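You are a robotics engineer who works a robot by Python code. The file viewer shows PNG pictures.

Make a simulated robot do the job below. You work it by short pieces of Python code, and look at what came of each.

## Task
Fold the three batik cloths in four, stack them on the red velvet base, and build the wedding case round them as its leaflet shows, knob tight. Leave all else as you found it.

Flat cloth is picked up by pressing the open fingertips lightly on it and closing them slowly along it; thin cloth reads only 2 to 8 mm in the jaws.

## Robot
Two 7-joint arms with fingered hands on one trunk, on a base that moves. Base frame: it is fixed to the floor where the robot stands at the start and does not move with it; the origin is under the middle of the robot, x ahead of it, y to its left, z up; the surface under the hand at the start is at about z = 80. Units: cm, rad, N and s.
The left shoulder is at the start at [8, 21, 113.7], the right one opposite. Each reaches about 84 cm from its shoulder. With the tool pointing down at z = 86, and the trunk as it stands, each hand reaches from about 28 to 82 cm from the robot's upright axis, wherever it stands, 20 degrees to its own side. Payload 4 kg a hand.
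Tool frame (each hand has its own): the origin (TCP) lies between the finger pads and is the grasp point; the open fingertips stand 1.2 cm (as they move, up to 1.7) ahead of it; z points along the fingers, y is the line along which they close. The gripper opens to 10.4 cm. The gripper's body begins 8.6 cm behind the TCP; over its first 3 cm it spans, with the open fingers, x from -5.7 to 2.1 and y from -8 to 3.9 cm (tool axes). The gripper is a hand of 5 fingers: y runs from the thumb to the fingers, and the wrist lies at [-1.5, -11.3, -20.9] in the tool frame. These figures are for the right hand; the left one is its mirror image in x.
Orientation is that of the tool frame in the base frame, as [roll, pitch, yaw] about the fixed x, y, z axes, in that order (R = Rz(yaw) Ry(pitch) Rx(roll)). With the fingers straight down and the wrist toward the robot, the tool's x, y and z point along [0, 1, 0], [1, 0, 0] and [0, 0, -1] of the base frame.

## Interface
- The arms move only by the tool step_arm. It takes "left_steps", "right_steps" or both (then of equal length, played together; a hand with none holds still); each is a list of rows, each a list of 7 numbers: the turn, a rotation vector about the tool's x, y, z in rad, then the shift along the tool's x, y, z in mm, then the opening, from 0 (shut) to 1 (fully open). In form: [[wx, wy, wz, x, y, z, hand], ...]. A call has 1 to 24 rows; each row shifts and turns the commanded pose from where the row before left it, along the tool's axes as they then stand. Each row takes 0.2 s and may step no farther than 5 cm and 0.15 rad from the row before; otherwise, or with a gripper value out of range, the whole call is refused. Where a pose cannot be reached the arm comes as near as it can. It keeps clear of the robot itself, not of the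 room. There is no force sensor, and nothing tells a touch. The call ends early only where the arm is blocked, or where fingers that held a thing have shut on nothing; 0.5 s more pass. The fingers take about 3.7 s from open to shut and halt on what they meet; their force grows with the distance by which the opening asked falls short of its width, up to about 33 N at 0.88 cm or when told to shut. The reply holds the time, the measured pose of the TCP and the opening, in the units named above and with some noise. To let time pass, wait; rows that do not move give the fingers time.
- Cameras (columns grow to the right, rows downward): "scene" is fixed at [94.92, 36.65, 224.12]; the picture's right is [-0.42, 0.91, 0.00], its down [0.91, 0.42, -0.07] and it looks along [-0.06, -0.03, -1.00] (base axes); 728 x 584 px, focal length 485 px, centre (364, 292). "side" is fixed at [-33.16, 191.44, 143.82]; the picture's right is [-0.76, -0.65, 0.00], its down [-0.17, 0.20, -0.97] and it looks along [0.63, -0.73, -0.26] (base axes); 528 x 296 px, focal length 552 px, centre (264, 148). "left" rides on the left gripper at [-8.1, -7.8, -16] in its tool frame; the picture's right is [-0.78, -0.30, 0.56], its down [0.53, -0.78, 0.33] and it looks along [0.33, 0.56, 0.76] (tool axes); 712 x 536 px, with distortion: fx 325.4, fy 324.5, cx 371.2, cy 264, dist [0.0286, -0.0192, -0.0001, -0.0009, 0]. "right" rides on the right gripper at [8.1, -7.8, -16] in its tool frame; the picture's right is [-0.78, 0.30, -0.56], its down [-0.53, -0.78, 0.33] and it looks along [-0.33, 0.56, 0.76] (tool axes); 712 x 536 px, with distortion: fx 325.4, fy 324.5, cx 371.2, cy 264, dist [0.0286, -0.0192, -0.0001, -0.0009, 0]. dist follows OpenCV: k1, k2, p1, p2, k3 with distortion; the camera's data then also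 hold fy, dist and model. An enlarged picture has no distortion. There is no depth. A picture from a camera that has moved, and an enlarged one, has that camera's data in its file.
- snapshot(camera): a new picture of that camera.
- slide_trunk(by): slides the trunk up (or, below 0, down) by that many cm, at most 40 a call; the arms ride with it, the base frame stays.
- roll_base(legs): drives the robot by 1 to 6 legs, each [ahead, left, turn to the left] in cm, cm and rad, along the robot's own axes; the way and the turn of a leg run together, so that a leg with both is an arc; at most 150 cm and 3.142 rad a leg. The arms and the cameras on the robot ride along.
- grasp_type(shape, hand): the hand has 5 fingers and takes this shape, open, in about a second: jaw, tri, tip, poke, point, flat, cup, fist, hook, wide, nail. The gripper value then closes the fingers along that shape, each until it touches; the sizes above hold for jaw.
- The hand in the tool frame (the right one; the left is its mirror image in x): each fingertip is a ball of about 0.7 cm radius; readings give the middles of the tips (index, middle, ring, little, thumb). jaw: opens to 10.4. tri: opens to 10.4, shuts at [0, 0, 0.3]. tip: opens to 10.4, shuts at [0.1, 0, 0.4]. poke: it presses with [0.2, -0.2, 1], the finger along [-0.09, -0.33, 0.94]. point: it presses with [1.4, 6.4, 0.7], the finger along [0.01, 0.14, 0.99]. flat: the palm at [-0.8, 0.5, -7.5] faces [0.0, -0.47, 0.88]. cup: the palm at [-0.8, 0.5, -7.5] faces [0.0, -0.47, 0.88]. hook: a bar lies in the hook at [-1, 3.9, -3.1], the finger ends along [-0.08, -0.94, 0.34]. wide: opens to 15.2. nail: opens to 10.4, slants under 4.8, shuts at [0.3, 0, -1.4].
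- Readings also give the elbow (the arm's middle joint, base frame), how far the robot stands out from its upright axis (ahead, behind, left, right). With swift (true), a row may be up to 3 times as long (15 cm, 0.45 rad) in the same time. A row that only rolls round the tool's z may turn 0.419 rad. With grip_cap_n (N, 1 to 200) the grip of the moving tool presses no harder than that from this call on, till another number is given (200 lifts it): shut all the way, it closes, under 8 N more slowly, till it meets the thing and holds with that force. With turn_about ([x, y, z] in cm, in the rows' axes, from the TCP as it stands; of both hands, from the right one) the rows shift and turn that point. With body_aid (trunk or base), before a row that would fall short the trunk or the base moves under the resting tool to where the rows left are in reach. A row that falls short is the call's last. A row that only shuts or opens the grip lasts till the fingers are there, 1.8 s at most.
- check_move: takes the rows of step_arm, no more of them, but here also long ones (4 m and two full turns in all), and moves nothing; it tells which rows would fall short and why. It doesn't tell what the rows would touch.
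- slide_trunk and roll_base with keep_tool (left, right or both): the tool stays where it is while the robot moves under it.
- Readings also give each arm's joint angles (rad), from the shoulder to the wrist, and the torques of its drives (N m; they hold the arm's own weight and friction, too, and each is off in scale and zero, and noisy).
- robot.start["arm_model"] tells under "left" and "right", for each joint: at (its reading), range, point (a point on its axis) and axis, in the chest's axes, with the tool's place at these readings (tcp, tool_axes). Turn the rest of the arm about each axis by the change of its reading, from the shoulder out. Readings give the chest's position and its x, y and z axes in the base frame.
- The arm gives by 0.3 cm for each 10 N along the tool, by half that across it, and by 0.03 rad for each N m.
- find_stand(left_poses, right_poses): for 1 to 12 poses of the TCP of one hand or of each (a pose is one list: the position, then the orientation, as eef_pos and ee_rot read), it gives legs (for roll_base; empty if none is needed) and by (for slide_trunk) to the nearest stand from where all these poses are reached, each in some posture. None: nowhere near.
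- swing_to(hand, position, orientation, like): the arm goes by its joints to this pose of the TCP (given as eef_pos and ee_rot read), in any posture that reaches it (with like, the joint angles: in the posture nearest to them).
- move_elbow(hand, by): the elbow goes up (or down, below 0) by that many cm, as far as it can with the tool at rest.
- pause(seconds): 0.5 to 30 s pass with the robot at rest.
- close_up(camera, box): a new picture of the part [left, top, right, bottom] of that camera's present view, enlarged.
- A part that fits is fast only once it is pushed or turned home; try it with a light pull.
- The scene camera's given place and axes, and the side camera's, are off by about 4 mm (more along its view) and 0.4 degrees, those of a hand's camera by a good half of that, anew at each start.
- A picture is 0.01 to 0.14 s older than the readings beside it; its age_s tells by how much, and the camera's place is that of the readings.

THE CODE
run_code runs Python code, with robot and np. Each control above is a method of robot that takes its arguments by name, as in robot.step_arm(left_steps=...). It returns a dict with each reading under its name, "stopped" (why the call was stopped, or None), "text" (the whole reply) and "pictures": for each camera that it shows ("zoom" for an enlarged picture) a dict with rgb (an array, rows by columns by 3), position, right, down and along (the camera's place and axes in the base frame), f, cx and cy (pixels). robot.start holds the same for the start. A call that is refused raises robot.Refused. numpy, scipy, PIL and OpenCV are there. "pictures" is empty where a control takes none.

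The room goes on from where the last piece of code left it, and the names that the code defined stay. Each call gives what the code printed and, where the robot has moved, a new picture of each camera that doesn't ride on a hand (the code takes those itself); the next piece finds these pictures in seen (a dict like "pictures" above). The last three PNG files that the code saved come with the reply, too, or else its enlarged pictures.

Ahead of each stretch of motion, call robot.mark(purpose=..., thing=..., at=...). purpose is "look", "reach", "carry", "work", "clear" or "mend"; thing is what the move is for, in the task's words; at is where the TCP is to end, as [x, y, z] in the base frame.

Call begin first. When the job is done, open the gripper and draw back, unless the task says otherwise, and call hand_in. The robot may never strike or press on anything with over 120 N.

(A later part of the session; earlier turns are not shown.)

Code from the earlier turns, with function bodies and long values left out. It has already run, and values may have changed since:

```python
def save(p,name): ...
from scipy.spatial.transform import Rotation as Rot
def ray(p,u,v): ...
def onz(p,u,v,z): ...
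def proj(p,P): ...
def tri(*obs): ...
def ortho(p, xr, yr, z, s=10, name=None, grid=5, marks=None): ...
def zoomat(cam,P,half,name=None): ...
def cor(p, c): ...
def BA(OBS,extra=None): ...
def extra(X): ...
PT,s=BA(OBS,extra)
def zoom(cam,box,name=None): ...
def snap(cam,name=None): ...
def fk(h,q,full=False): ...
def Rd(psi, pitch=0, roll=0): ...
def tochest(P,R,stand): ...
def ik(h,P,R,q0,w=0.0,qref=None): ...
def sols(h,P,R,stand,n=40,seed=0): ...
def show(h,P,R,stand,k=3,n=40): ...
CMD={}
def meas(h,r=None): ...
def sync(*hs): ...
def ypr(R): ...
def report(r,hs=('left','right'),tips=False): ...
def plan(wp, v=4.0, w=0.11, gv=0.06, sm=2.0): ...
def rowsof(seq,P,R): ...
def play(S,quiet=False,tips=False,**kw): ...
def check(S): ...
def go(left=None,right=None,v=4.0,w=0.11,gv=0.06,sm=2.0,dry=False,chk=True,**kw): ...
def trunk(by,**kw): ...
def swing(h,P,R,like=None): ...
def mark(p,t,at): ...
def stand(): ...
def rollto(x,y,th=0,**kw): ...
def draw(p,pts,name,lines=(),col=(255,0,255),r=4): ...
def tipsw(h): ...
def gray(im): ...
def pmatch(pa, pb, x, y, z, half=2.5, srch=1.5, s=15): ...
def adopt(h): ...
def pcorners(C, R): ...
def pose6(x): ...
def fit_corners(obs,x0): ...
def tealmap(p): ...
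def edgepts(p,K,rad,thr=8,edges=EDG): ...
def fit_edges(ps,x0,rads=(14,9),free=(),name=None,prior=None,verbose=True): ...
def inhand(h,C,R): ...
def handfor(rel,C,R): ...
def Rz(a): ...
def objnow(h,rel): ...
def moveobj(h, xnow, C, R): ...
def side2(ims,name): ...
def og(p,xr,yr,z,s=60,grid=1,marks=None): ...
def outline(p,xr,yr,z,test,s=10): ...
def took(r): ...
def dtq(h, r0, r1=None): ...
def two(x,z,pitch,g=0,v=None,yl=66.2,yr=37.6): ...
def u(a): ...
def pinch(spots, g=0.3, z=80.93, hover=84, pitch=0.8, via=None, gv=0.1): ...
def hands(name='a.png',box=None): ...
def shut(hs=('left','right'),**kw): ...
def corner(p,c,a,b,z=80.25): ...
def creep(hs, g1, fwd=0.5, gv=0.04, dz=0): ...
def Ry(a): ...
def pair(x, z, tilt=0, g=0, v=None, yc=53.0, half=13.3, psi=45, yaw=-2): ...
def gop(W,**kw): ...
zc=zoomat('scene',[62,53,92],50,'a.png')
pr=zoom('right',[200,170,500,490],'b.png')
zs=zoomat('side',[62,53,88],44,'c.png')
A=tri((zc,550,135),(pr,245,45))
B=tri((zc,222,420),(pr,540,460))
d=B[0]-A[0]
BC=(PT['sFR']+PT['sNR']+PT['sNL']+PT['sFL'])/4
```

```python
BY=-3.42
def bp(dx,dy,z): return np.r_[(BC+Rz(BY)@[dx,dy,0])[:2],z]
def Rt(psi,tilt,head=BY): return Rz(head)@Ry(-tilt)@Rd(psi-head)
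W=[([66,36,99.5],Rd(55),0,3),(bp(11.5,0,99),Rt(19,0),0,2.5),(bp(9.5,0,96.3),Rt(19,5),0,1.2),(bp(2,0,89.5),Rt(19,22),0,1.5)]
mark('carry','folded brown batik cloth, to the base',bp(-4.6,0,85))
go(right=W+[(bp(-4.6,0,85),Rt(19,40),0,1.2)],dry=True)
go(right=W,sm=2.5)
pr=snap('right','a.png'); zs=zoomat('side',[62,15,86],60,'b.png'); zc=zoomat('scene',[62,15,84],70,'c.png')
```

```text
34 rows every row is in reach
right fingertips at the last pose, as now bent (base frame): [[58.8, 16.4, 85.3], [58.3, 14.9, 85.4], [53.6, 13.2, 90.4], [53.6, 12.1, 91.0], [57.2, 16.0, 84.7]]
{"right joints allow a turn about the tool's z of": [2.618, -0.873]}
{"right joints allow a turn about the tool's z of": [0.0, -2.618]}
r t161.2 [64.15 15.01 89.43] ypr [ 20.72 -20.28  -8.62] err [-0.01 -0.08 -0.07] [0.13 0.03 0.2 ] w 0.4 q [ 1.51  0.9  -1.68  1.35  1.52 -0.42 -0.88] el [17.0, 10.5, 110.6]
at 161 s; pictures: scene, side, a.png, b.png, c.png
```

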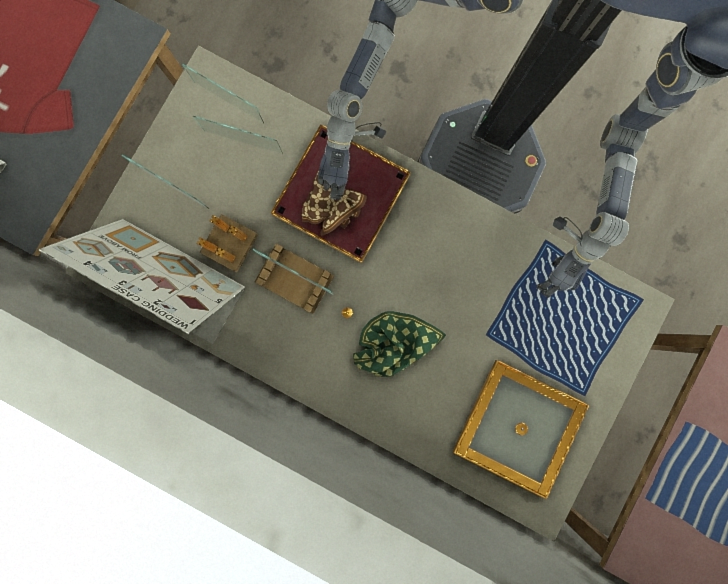

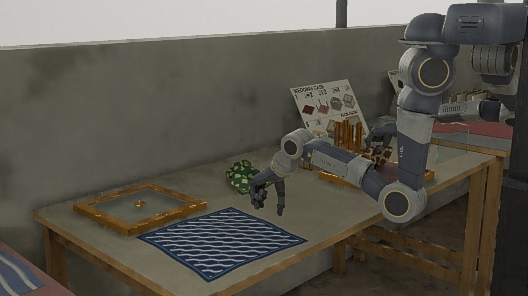

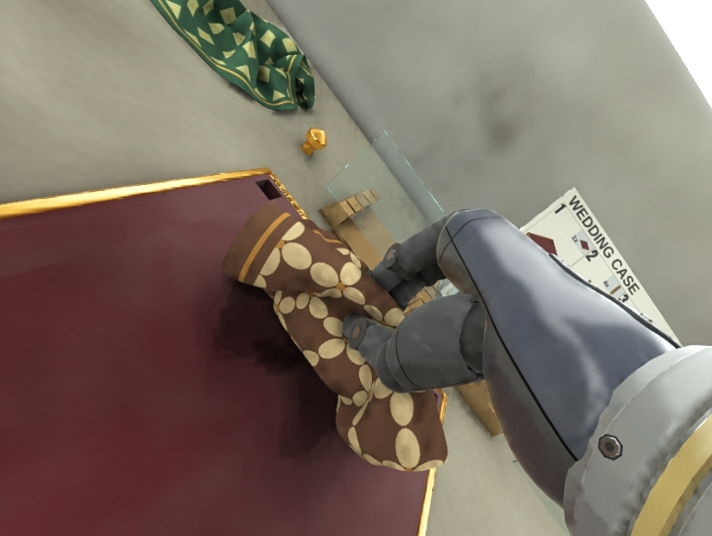

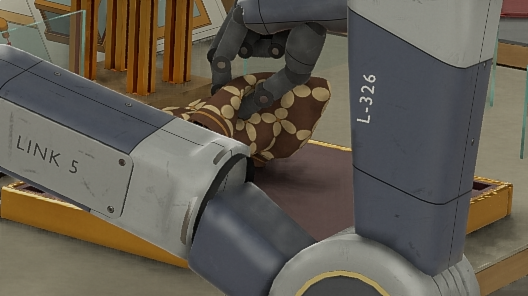

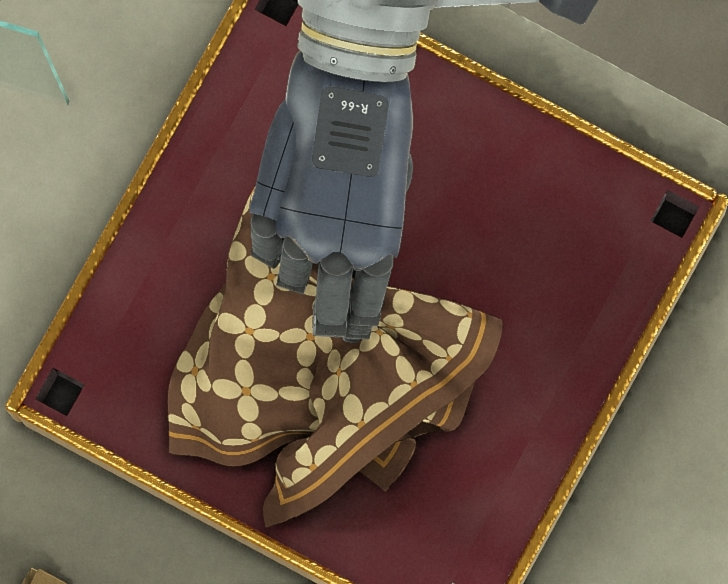

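```python
go(right=[(bp(-4.8,-0.3,85.0),Rt(19,38),0,1.2)],sm=2)
pr=snap('right','a.png'); zc=zoomat('scene',[62,15,84],70)
side2([og(zc,(45,79),(-2,32),83.3,s=20,grid=2)],'b.png')
```

```text
{"right joints allow a turn about the tool's z of": [1.396, -4.538]}
r t165.1 [57.36 15.16 85.03] ypr [ 24.12 -34.8  -16.62] err [ 0.   -0.03  0.03] [ 0.03 -0.11 -0.11] w 0.4 q [ 1.41  0.07 -0.55  1.32  1.39 -1.02 -1.87] el [16.9, 33.5, 99.2]
at 165 s; pictures: scene, side, a.png, b.png
```

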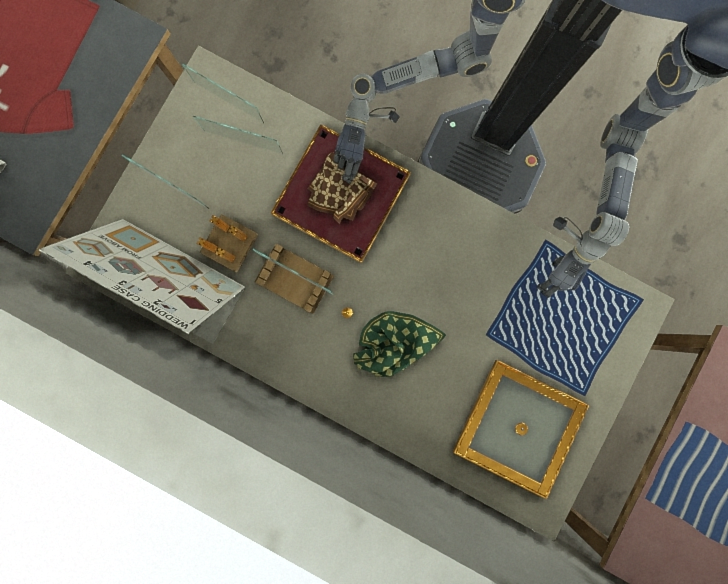

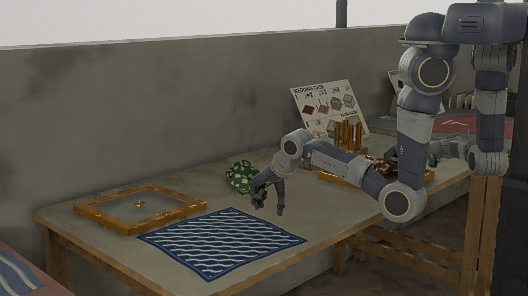

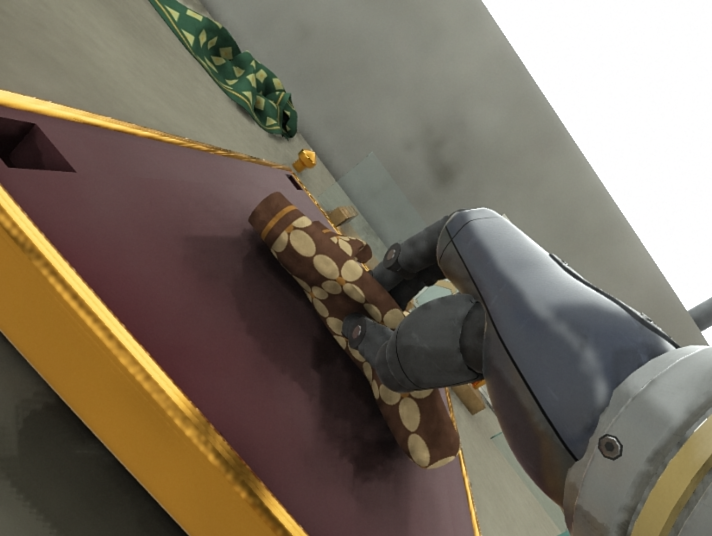

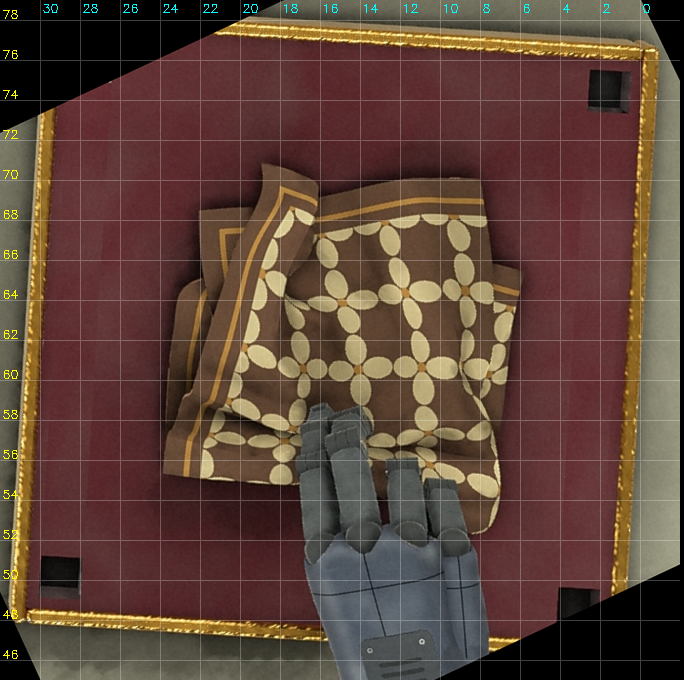

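```python
mark('clear','folded brown batik cloth',bp(-12,0,95))
P,R=CMD['right']
go(right=[(P,R,0.28),(bp(-9.5,-0.5,87.2),Rt(19,33),0.4,1.2),(bp(-12,0,95),Rt(5,10),0.5,2.5)],sm=1.5,gv=0.05)
pr=snap('right','a.png'); zc=zoomat('scene',[62,15,84],70); zs=zoomat('side',[62,15,85],50,'c.png')
side2([og(zc,(45,79),(-2,32),83.3,s=20,grid=2)],'b.png')
```

```text
{"right joints allow a turn about the tool's z of": [1.92, -3.316]}
r t169.6 [50.17 15.84 95.05] ypr [  4.72 -10.    -1.69] err [-0.02 -0.08  0.05] [-0.2  -0.13 -0.45] w 5.12 q [ 1.36  0.09 -0.54  1.93  0.65 -1.43 -0.81] el [17.1, 32.8, 99.3]
at 170 s; pictures: scene, side, a.png, c.png, b.png
```

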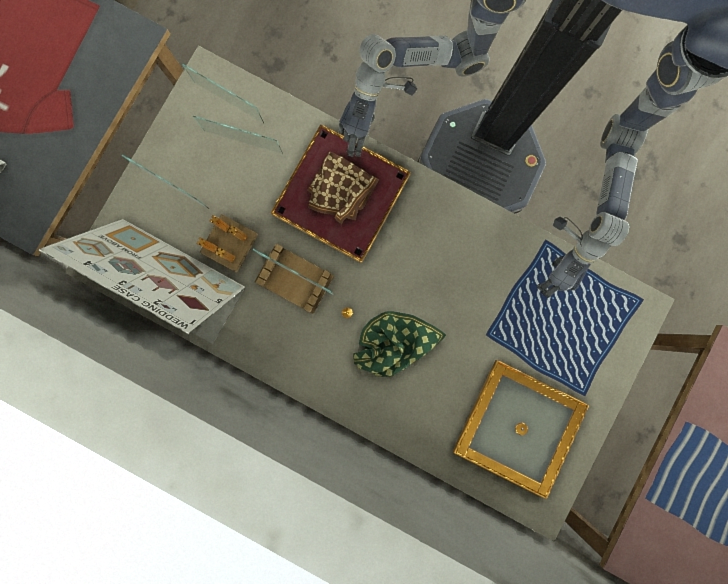

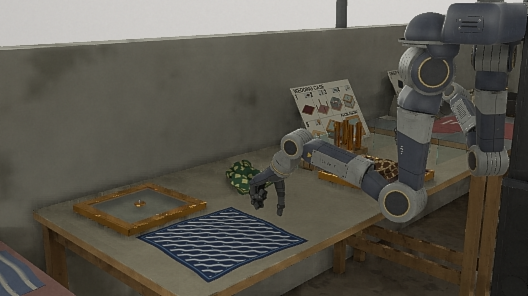

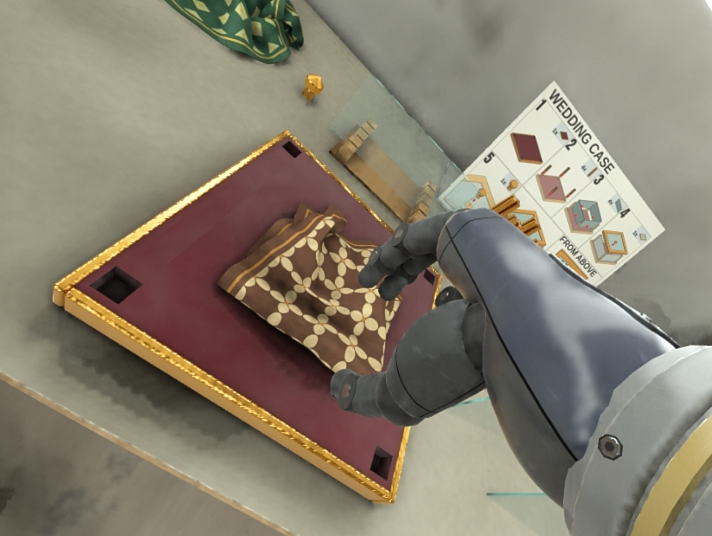

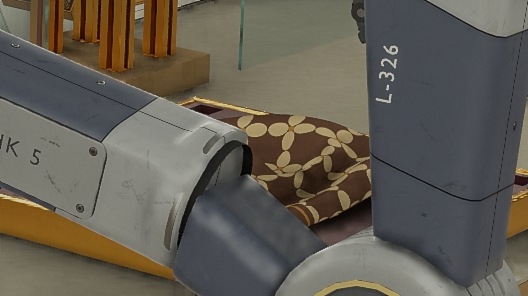

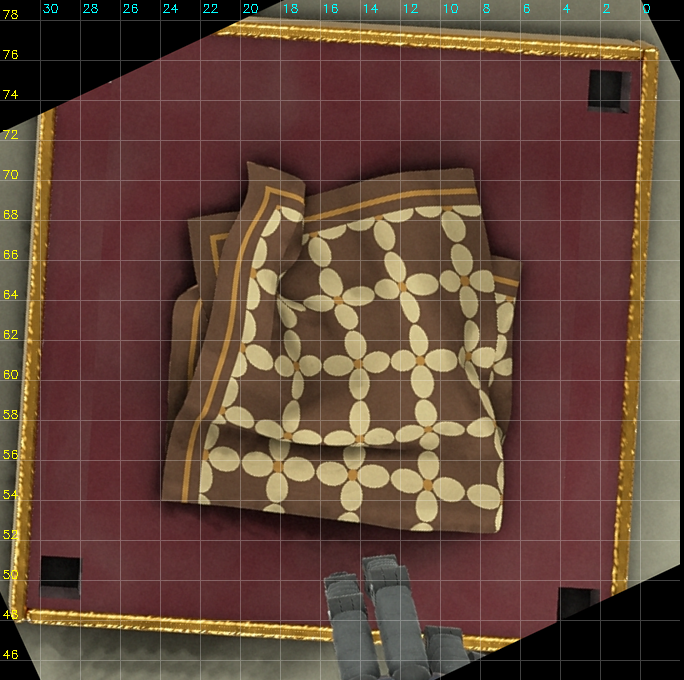

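```python
pr=zoom('right',[200,180,420,400],'a.png'); zc=zoomat('scene',[62,15,84],50,'b.png')
```

```text
at 170 s; pictures: a.png, b.png
```

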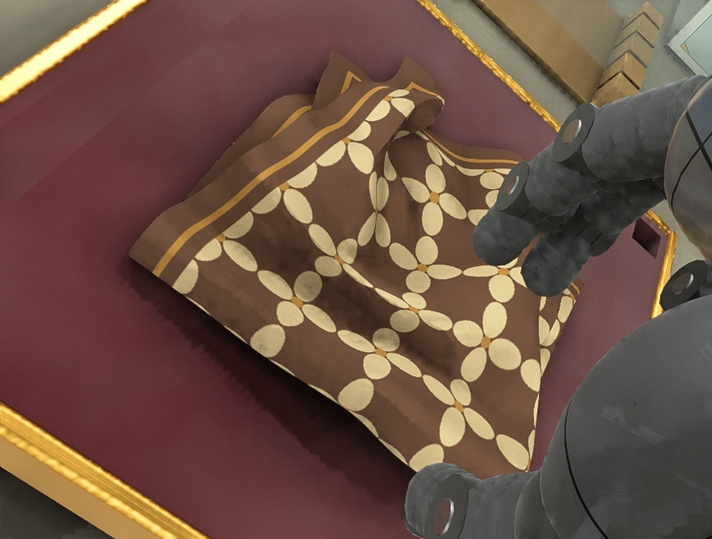

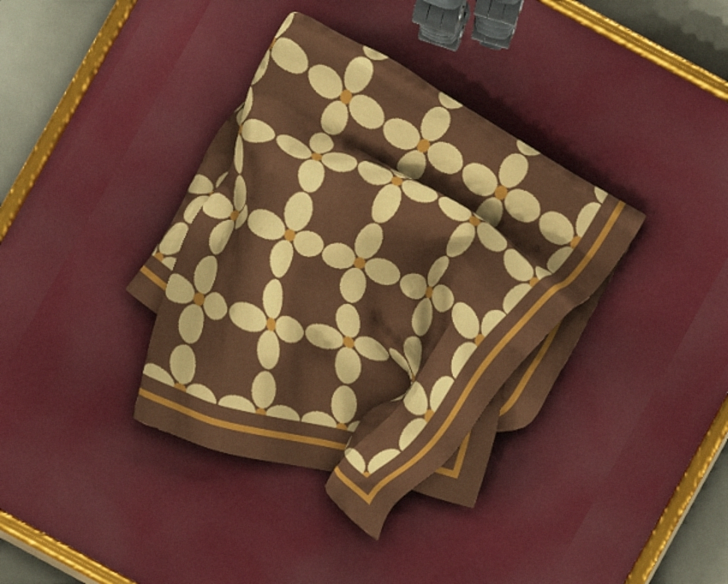

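```python
for a,b in [((501,192),(297,303)),((424,146),(381,352)),((346,97),(459,405)),((475,220),(339,260)),((397,181),(415,310)),((316,157),(485,342)),((359,263),(423,269)),((290,234),(505,272)),((348,342),(434,198)),((646,216),(128,254)),((378,541),(407,56)),((473,508),(334,50)),((574,241),(221,239))]:
    print(tri((zc,*a),(pr,*b)))
```

```text
(array([55.8 , 18.13, 83.74]), [0.06, 0.06])
(array([55.61, 14.57, 84.52]), [0.07, 0.07])
(array([55.28, 10.95, 85.07]), [0.05, 0.05])
(array([57.63, 17.82, 84.94]), [0.07, 0.07])
(array([57.59, 14.29, 85.26]), [0.09, 0.09])
(array([58.16, 10.99, 85.51]), [0.05, 0.05])
(array([60.91, 14.08, 83.61]), [0.09, 0.09])
(array([61.57, 11.43, 85.93]), [0.09, 0.09])
(array([64.2 , 15.18, 84.17]), [0.06, 0.06])
(array([54.01, 23.88, 83.11]), [0.06, 0.06])
(array([71.08, 19.69, 84.01]), [0.12, 0.12])
(array([68.18, 22.62, 83.79]), [0.09, 0.09])
(array([56.34, 21.69, 83.54]), [0.05, 0.05])
at 170 s; pictures: none, as the robot has not moved
```

```python
mark('mend','brown batik cloth, curled top corner',[69.6,22.2,83.7])
R=Rd(0,-6)
go(right=[([64,18,90],R,0.1,3),([69.6,18.9,86.5],R,0.03,2),([69.6,18.9,84.3],R,0.03,0.8),([69.6,18.9,83.65],R,0.03,0.4)],sm=1.5,tips=True)
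snap('right','a.png')
go(right=[([69.7,22.2,83.65],R,0.03,0.6),([69.5,22.4,88],R,0.1,2)],sm=1,chk=False)
zc=zoomat('scene',[62,15,84],70); pr=snap('right','c.png')
side2([og(zc,(45,79),(-2,32),83.6,s=20,grid=2)],'b.png')
```

```text
{"right joints allow a turn about the tool's z of": [1.745, -0.873]}
r t172.9 [69.68 18.81 84.07] ypr [-0.07  5.59 -0.29] err [ 0.08 -0.09  0.42] [-0.29 -0.41 -0.04] w 0.4 q [ 0.72  0.69 -0.72  0.97  0.52 -0.99 -0.18] el [30.5, 21.1, 105.3]
   tips [[0.87, 0.77, 0.43], [-0.86, 0.92, 0.37], [-2.47, -0.65, -5.54], [-3.78, -0.86, -6.16], [0.01, -0.93, 0.35]] tq [0.51, 11.78, 1.12, 3.82, 0.03, 0.34, -0.09]
{"right joints allow a turn about the tool's z of": [1.92, -1.222]}
r t175.1 [69.52 22.37 88.  ] ypr [-0.12  5.82 -0.17] err [ 0.02 -0.03  0.  ] [-0.17 -0.18 -0.1 ] w 0.96 q [ 0.69  0.68 -0.72  1.15  0.45 -1.14 -0.06] el [30.5, 21.7, 105.0]
at 175 s; pictures: scene, side, a.png, c.png, b.png
```

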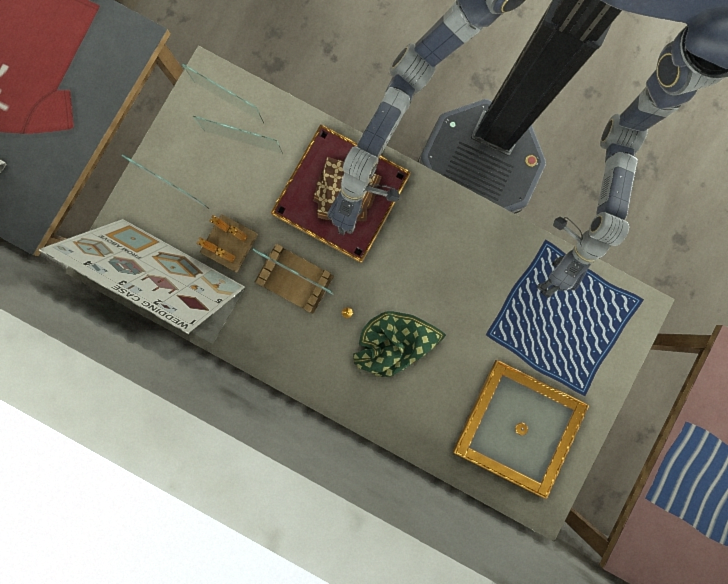

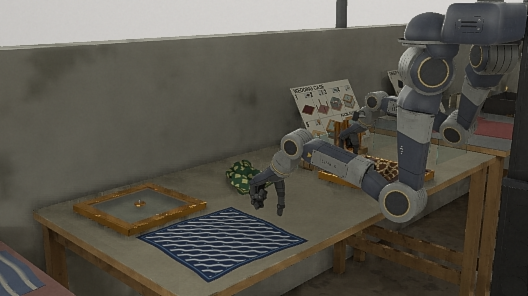

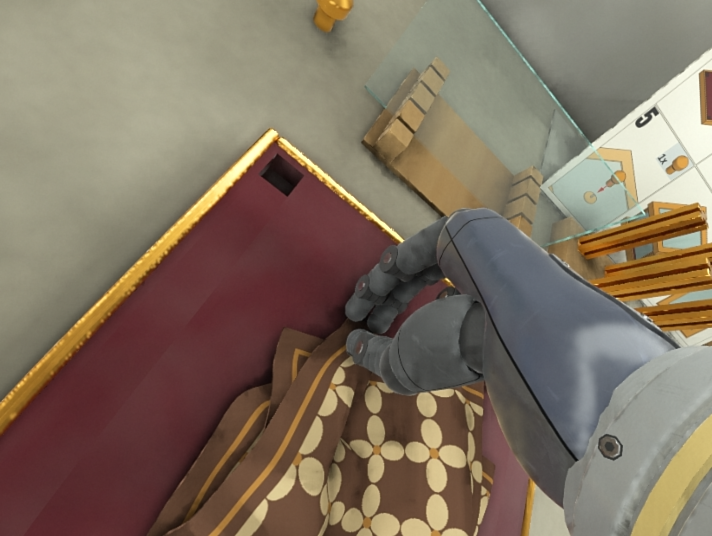

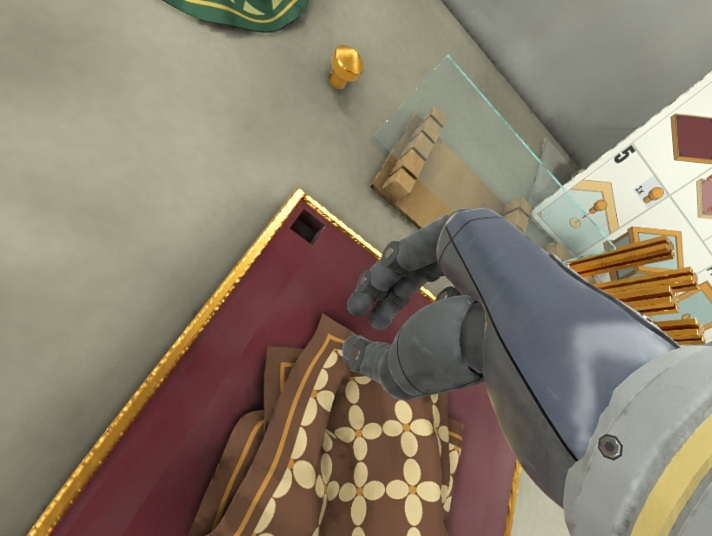

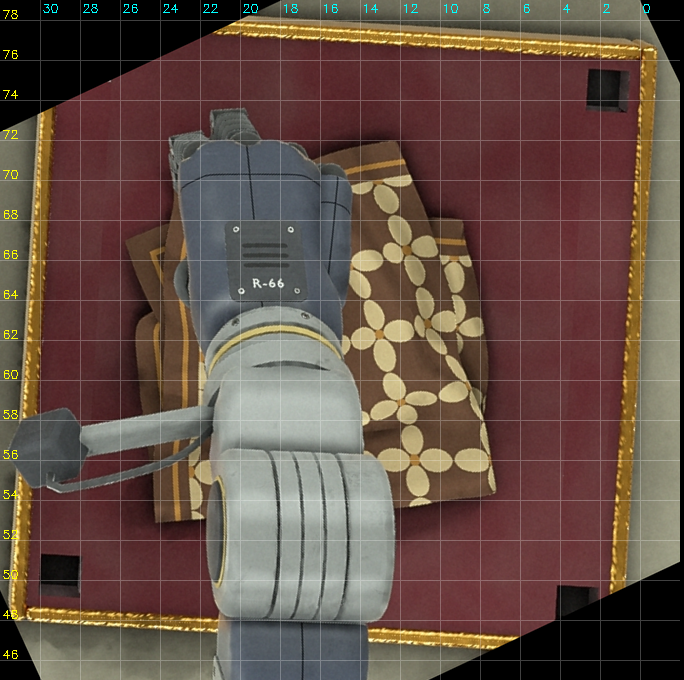

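```python
pA=zoom('right',[240,290,500,486])
mark('mend','brown batik cloth, end of the top half',[69.4,17.3,83.8])
go(right=[([72.5,14.5,89.5],Rd(8,0),0.45,2)],sm=1.5)
pB=zoom('right',[180,290,440,486]); side2([pA['rgb'],pB['rgb']],'a.png')
zc=zoomat('scene',[62,15,84],70)
side2([og(zc,(45,79),(-2,32),83.8,s=20,grid=2)],'b.png')
```

```text
{"right joints allow a turn about the tool's z of": [1.92, -0.698]}
r t177.3 [72.55 14.39 89.47] ypr [ 7.69 -0.02 -0.11] err [ 0.05 -0.11 -0.03] [-0.11 -0.04 -0.31] w 4.36 q [ 0.76  0.83 -0.65  0.9   0.74 -1.01 -0.48] el [32.2, 18.7, 107.8]
at 177 s; pictures: scene, side, a.png, b.png
```

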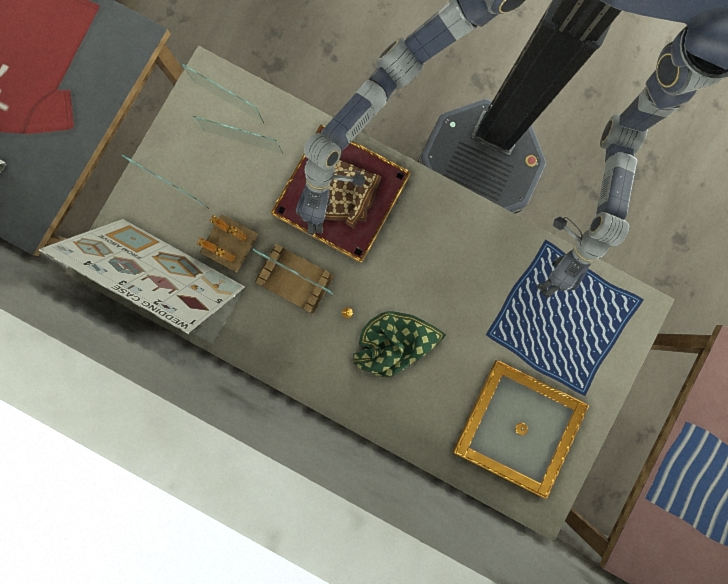

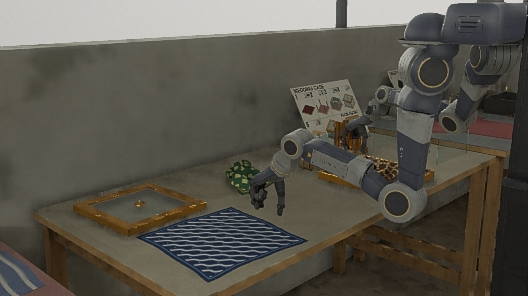

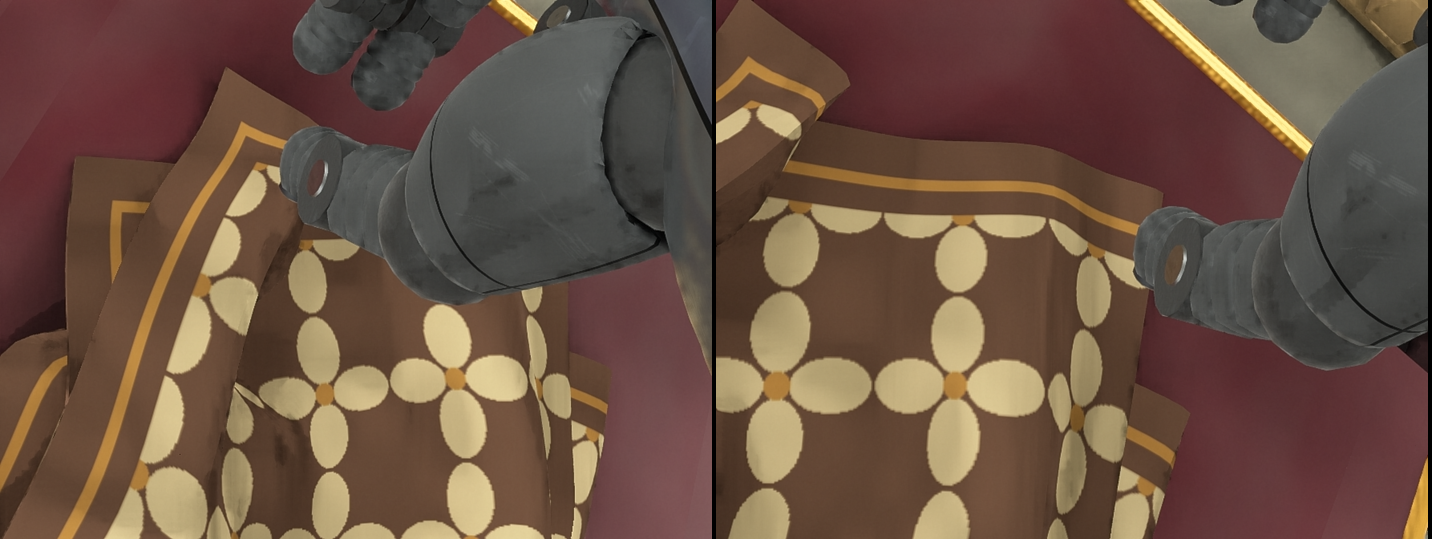

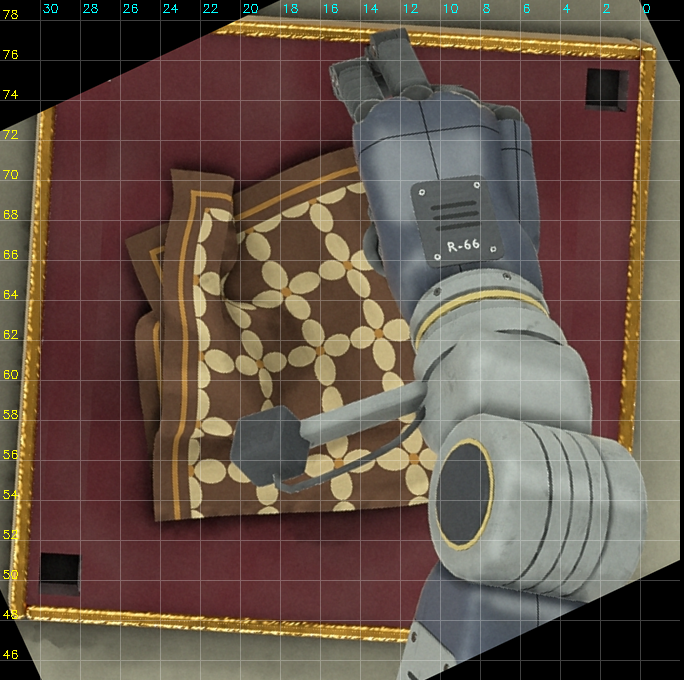

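```python
def oxy(p,x,y,z):
    u_,v_=proj(p,[x,y,z]); return (p,u_,v_)
def o2(p,px,py,z,x1=79,y1=32,s=20): return oxy(p,x1-py/s,y1-px/s,z)
for a,b in [((252,231),(799-716,205)),((314,202),(961-716,218)),((287,291),(776-716,385)),((347,266),(954-716,385))]:
    print(tri(o2(zc,*a,83.8),(pB,*b)))
print(tri((pA,324,394),(pB,60,385)),tri((pA,454,378),(pB,238,385)),tri((pA,606,368),(pB,474,411)),tri((pA,226,67),(pB,25,0)))
```

```text
(array([67.41, 19.42, 83.61]), [0.04, 0.04])
(array([68.94, 16.36, 83.99]), [0.03, 0.03])
(array([64.44, 17.64, 83.75]), [0.0, 0.0])
(array([65.93, 14.82, 84.97]), [0.02, 0.02])
(array([64.42, 17.64, 83.75]), [0.02, 0.02]) (array([65.95, 14.7 , 84.65]), [0.01, 0.01]) (array([68.23,  8.69, 83.74]), [0.04, 0.04]) (array([70.46, 23.29, 83.02]), [0.05, 0.05])
at 177 s; pictures: none, as the robot has not moved
```

```python
R=Rd(24,-0.5)
go(right=[([68.95,17.45,86.3],R,0.39,1.5),([68.95,17.45,84.5],R,0.39,0.8),([68.95,17.45,83.5],R,0.39,0.4)],sm=1.5); print(tipsw('right')[[0,1,4]])
p1=zoom('right',[222,200,462,420])
creep(['right'],0.2,fwd=0.8,gv=0.04)
p2=zoom('right',[222,200,462,420]); side2([p1['rgb'],p2['rgb']],'a.png')
```

```text
{"right joints allow a turn about the tool's z of": [2.269, -0.524]}
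r t179.3 [69.02 17.38 84.1 ] ypr [23.79  0.38 -0.29] err [ 0.07 -0.07  0.6 ] [-0.21 -0.23 -0.21] w 4.08 q [ 0.78  0.73 -0.66  0.86  0.9  -1.02 -0.87] el [30.3, 19.8, 105.9]
[[71.21 19.37 83.68]
 [71.89 17.69 83.68]
 [66.34 16.24 83.83]]
{"right joints allow a turn about the tool's z of": [2.269, -0.524]}
r t180.8 [69.82 17.7  83.88] ypr [23.79  0.09 -0.4 ] err [ 0.15 -0.07  0.38] [-0.2  -0.54 -0.21] w 1.4 q [ 0.76  0.75 -0.65  0.82  0.91 -1.   -0.88] el [31.0, 19.9, 106.2]
   tips [[0.79, 1.05, 0.28], [-0.91, 0.98, 0.22], [-2.51, -0.73, -6.17], [-3.62, -0.66, -6.77], [0.24, -0.4, -0.26]] tq [0.77, 11.32, 0.99, 3.02, -0.17, 0.0, -0.16]
at 181 s; pictures: scene, side, a.png
```

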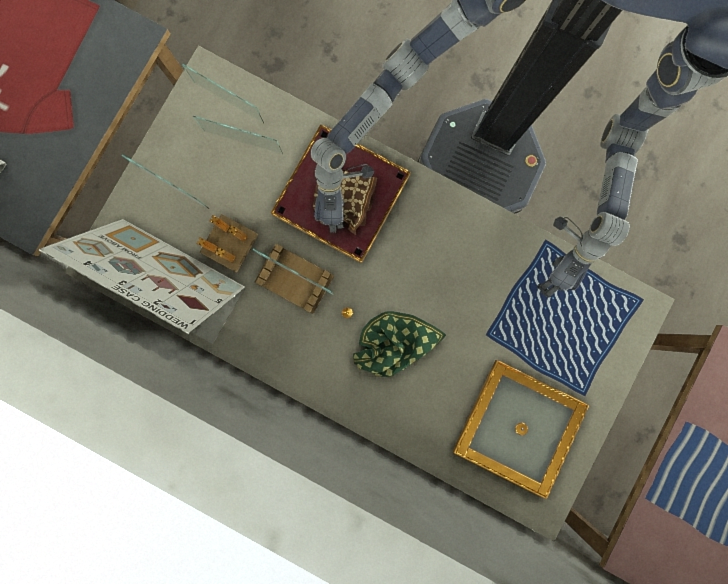

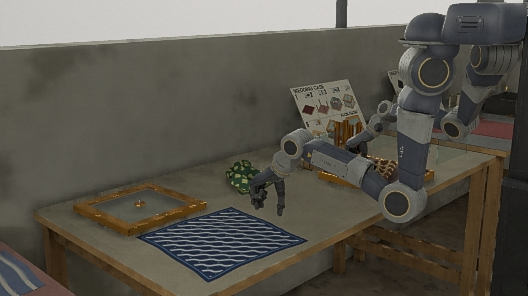

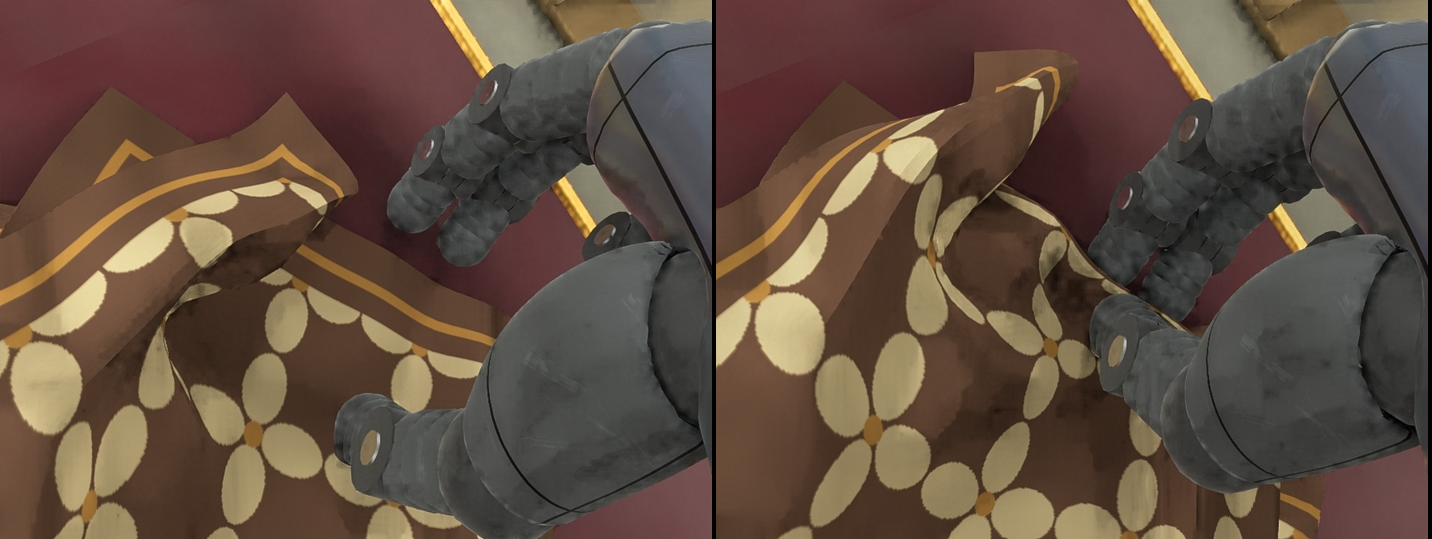

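```python
shut(['right'])
P,R=CMD['right']
go(right=[(P+[-1.2,-0.4,5],Rd(20,0),0,1.2)],sm=1.5,tips=True)
p2=zoom('right',[162,160,482,460],'a.png'); zs=zoomat('side',[64,15,86],50,'b.png')
```

```text
{"right joints allow a turn about the tool's z of": [2.269, -0.524]}
r t182.3 [69.82 17.66 83.95] ypr [23.79  0.09 -0.29] err [ 0.15 -0.11  0.45] [-0.1  -0.49 -0.21] w 0.56 q [ 0.76  0.75 -0.65  0.82  0.91 -1.   -0.88] el [30.9, 19.9, 106.2]
   tips [[1.0, 0.97, 0.39], [-1.03, 0.76, 0.23], [-2.55, -0.56, -6.39], [-3.82, -0.65, -6.96], [0.02, -0.52, -0.07]] tq [0.92, 10.78, 0.74, 3.24, -0.31, 0.07, -0.11]
{"right joints allow a turn about the tool's z of": [2.443, -0.873]}
r t184.2 [68.47 17.31 88.51] ypr [19.89  0.21 -0.17] err [-0.   -0.06  0.01] [-0.23  0.13 -0.11] w 0.2 q [ 0.85  0.72 -0.69  1.05  0.82 -1.12 -0.69] el [29.1, 19.2, 105.7]
   tips [[0.81, 0.91, 0.48], [-0.92, 0.62, 0.26], [-2.48, -0.35, -6.58], [-3.7, -0.61, -7.1], [0.19, -0.56, 0.12]] tq [1.34, 14.23, 2.37, 6.1, 0.39, 0.49, 0.03]
at 184 s; pictures: scene, side, a.png, b.png
```

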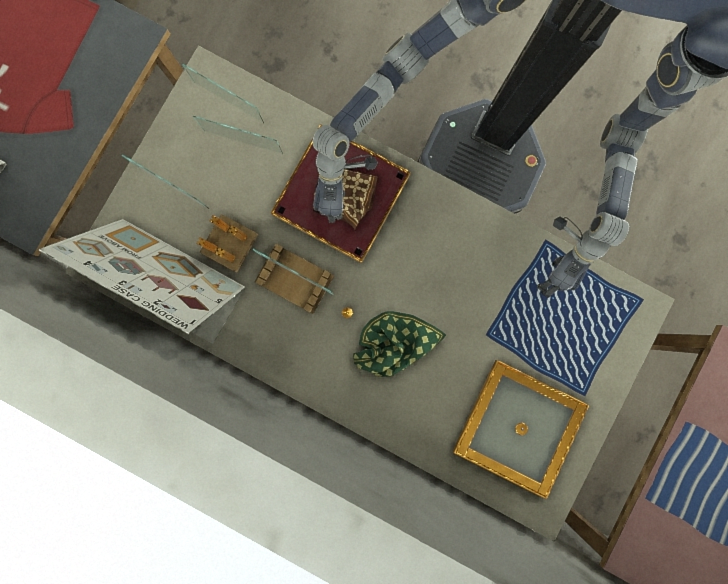

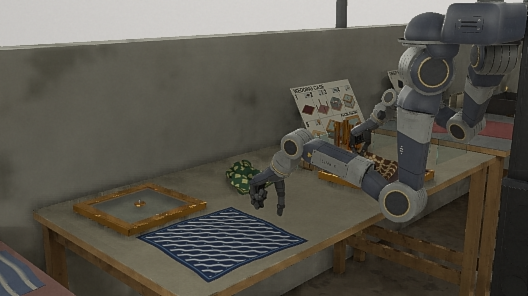

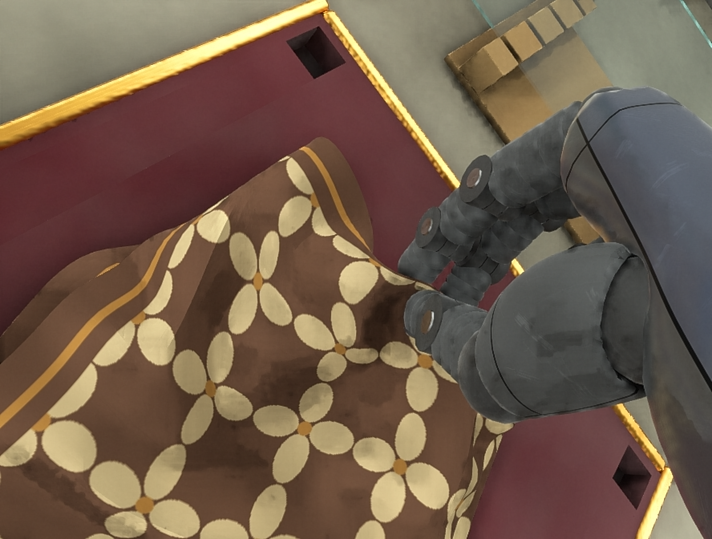

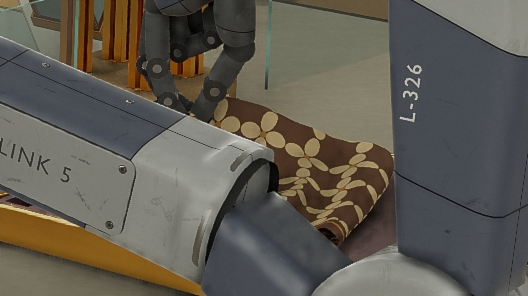

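```python
go(right=[([64,16.8,93.5],Rd(12,0),0,1.5),([56.5,16,97],Rd(5,0),0,1.5)],sm=2,tips=True)
zc=zoomat('scene',[62,15,86],65,'a.png'); pr=snap('right','b.png'); zs=zoomat('side',[62,15,90],50,'c.png')
```

```text
{"right joints allow a turn about the tool's z of": [1.745, -2.967]}
r t187.2 [56.5  15.95 96.94] ypr [4.88 0.21 0.  ] err [ 0.   -0.05 -0.06] [-0.02  0.21 -0.12] w 0.2 q [ 1.17  0.47 -0.68  1.73  0.61 -1.49 -0.41] el [21.4, 22.3, 101.8]
   tips [[0.81, 0.91, 0.48], [-0.92, 0.62, 0.26], [-2.48, -0.35, -6.58], [-3.7, -0.61, -7.1], [0.19, -0.56, 0.12]] tq [1.21, 9.52, 1.75, 5.39, 0.24, 0.62, 0.02]
at 188 s; pictures: scene, side, a.png, b.png, c.png
```

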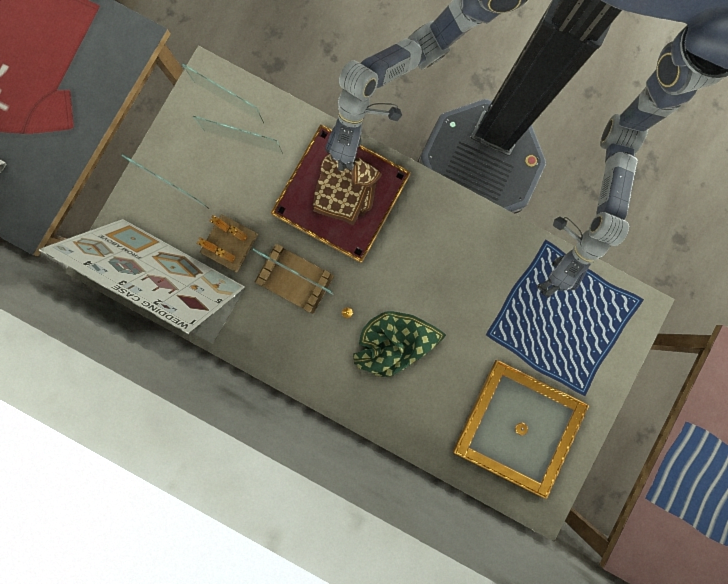

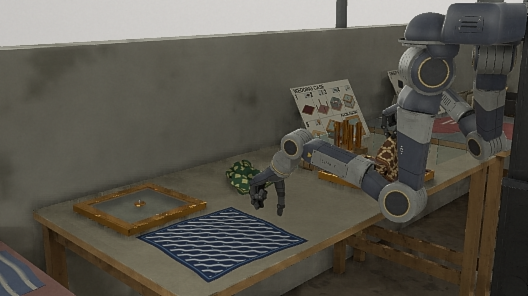

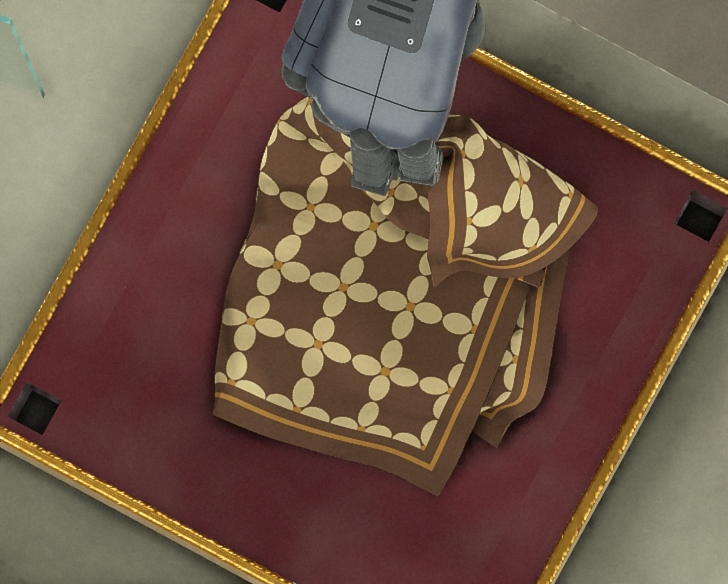

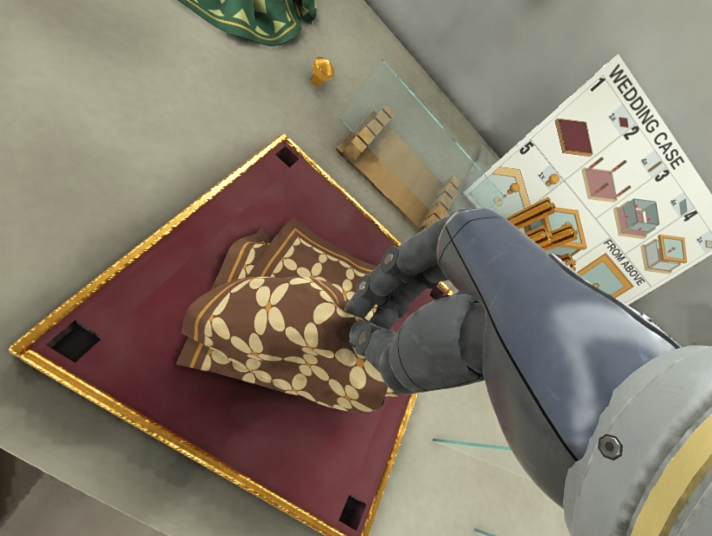

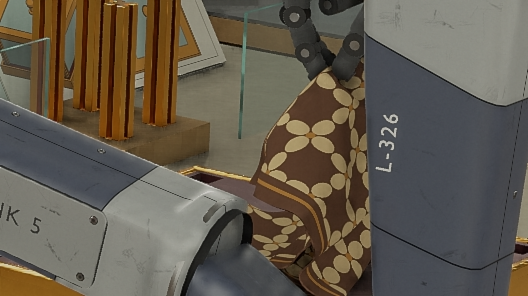

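```python
side2([og(zc,(45,79),(-2,32),83.5,s=20,grid=2)],'a.png')
print(tri((zc,434,286),(zs,254,178)),tri((zc,597,208),(pr,182,331)),tri((zc,440,496),(pr,295,218)))
```

```text
(array([60.91, 18.53, 88.81]), [0.07, 0.07]) (array([53.18, 23.99, 86.66]), [0.19, 0.19]) (array([69.56, 22.59, 82.86]), [0.24, 0.24])
at 188 s; pictures: a.png
```

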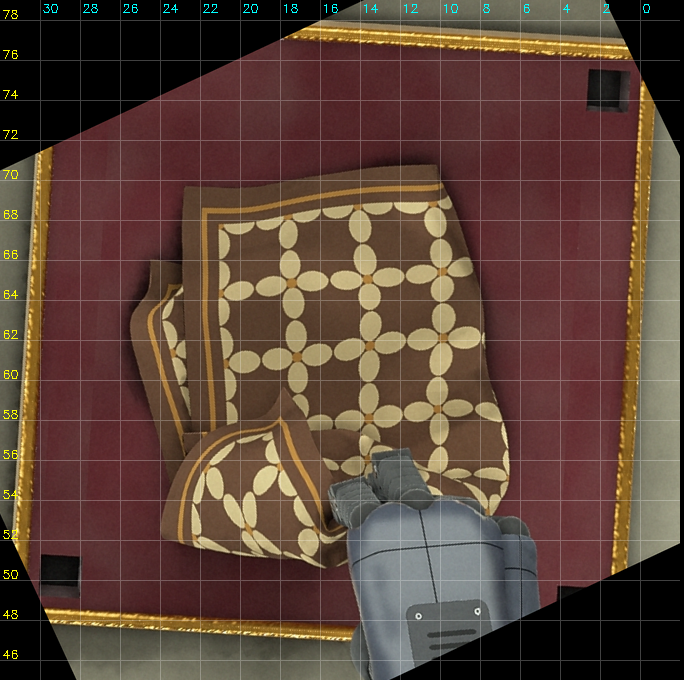

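```python
def Rx(a): return Rot.from_euler('x',a,degrees=True).as_matrix()
go(right=[([60.5,18,94.3],Rx(15)@Rd(0,10),0,1.5),([64.8,18.3,90.8],Rx(28)@Rd(-3,18),0,1.2)],sm=2)
zc=zoomat('scene',[62,15,86],65,'a.png'); pr=snap('right','b.png'); zs=zoomat('side',[64,18,88],50,'c.png')
```

```text
{"right joints allow a turn about the tool's z of": [3.142, -1.571]}
r t190.7 [64.77 18.25 90.82] ypr [-11.59 -14.62  28.92] err [-0.03 -0.05  0.02] [-0.07 -0.16 -0.35] w 0.2 q [ 1.06  0.38 -0.53  1.32  1.02 -1.   -0.46] el [21.5, 25.3, 100.8]
at 191 s; pictures: scene, side, a.png, b.png, c.png
```

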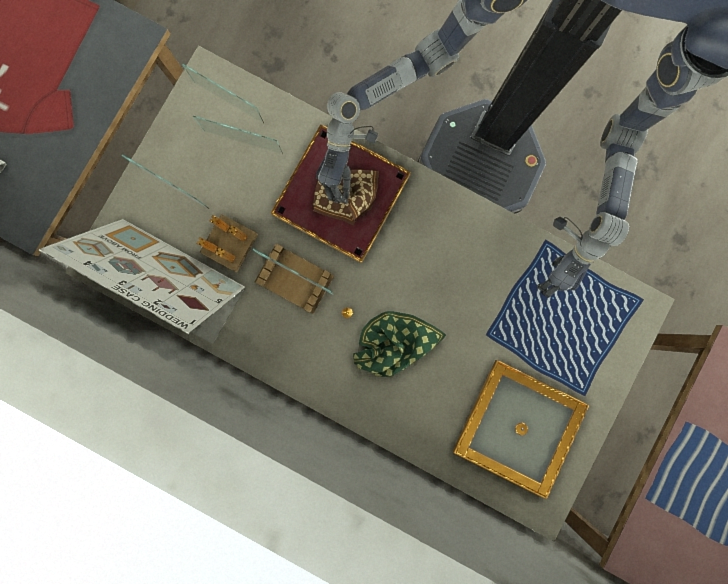

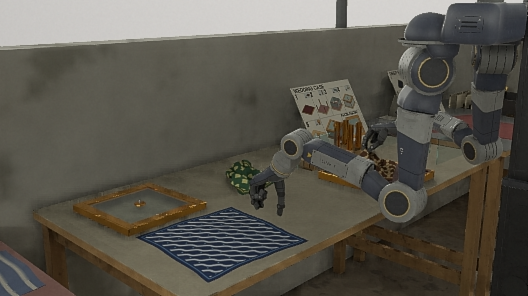

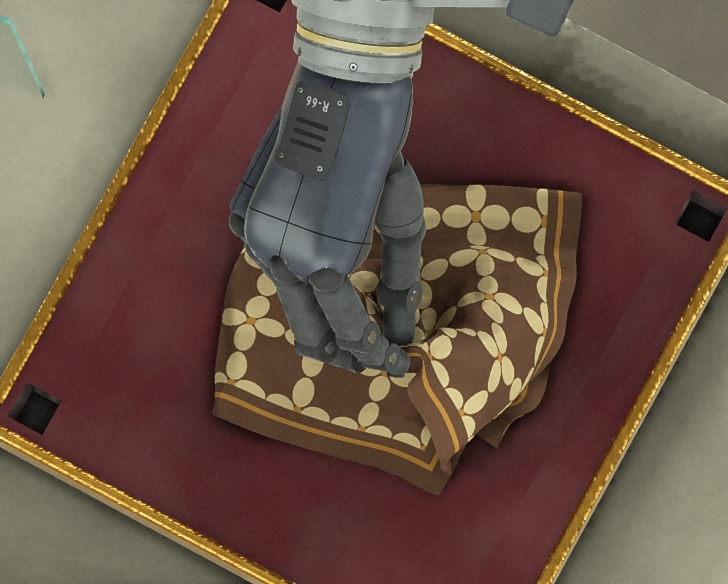

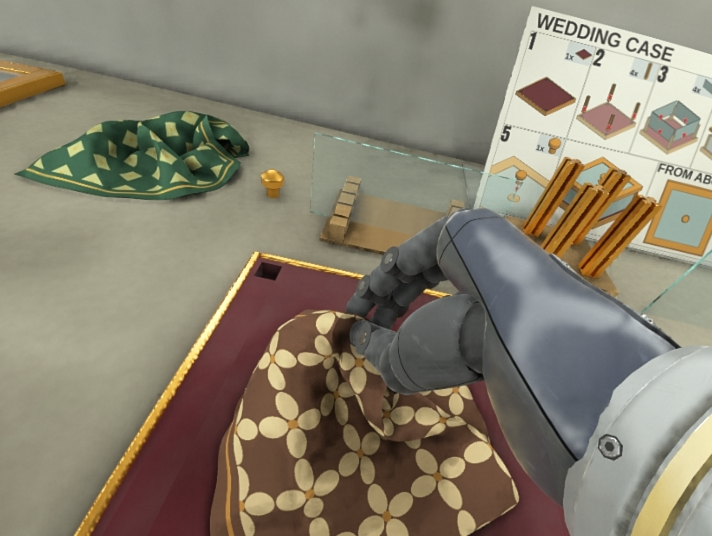

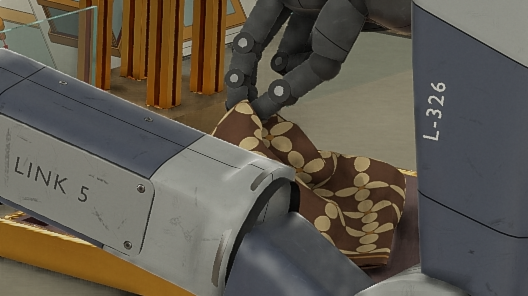

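```python
go(right=[([66.3,15.6,88.6],Rx(5)@Rd(0,15),0,1.0),([66.8,13.6,86.8],Rx(-10)@Rd(0,12),0,1.0)],sm=2)
zc=zoomat('scene',[62,15,86],65,'a.png'); pr=snap('right','b.png')
```

```text
{"right joints allow a turn about the tool's z of": [2.793, -1.92]}
r t192.8 [66.77 13.55 86.85] ypr [  2.09 -12.1  -10.37] err [-0.03 -0.05  0.05] [-0.14 -0.29 -0.05] w 0.2 q [ 0.98  0.41 -0.68  1.31  0.45 -0.78 -0.49] el [22.6, 24.51, 101.1]
at 193 s; pictures: scene, side, a.png, b.png
```

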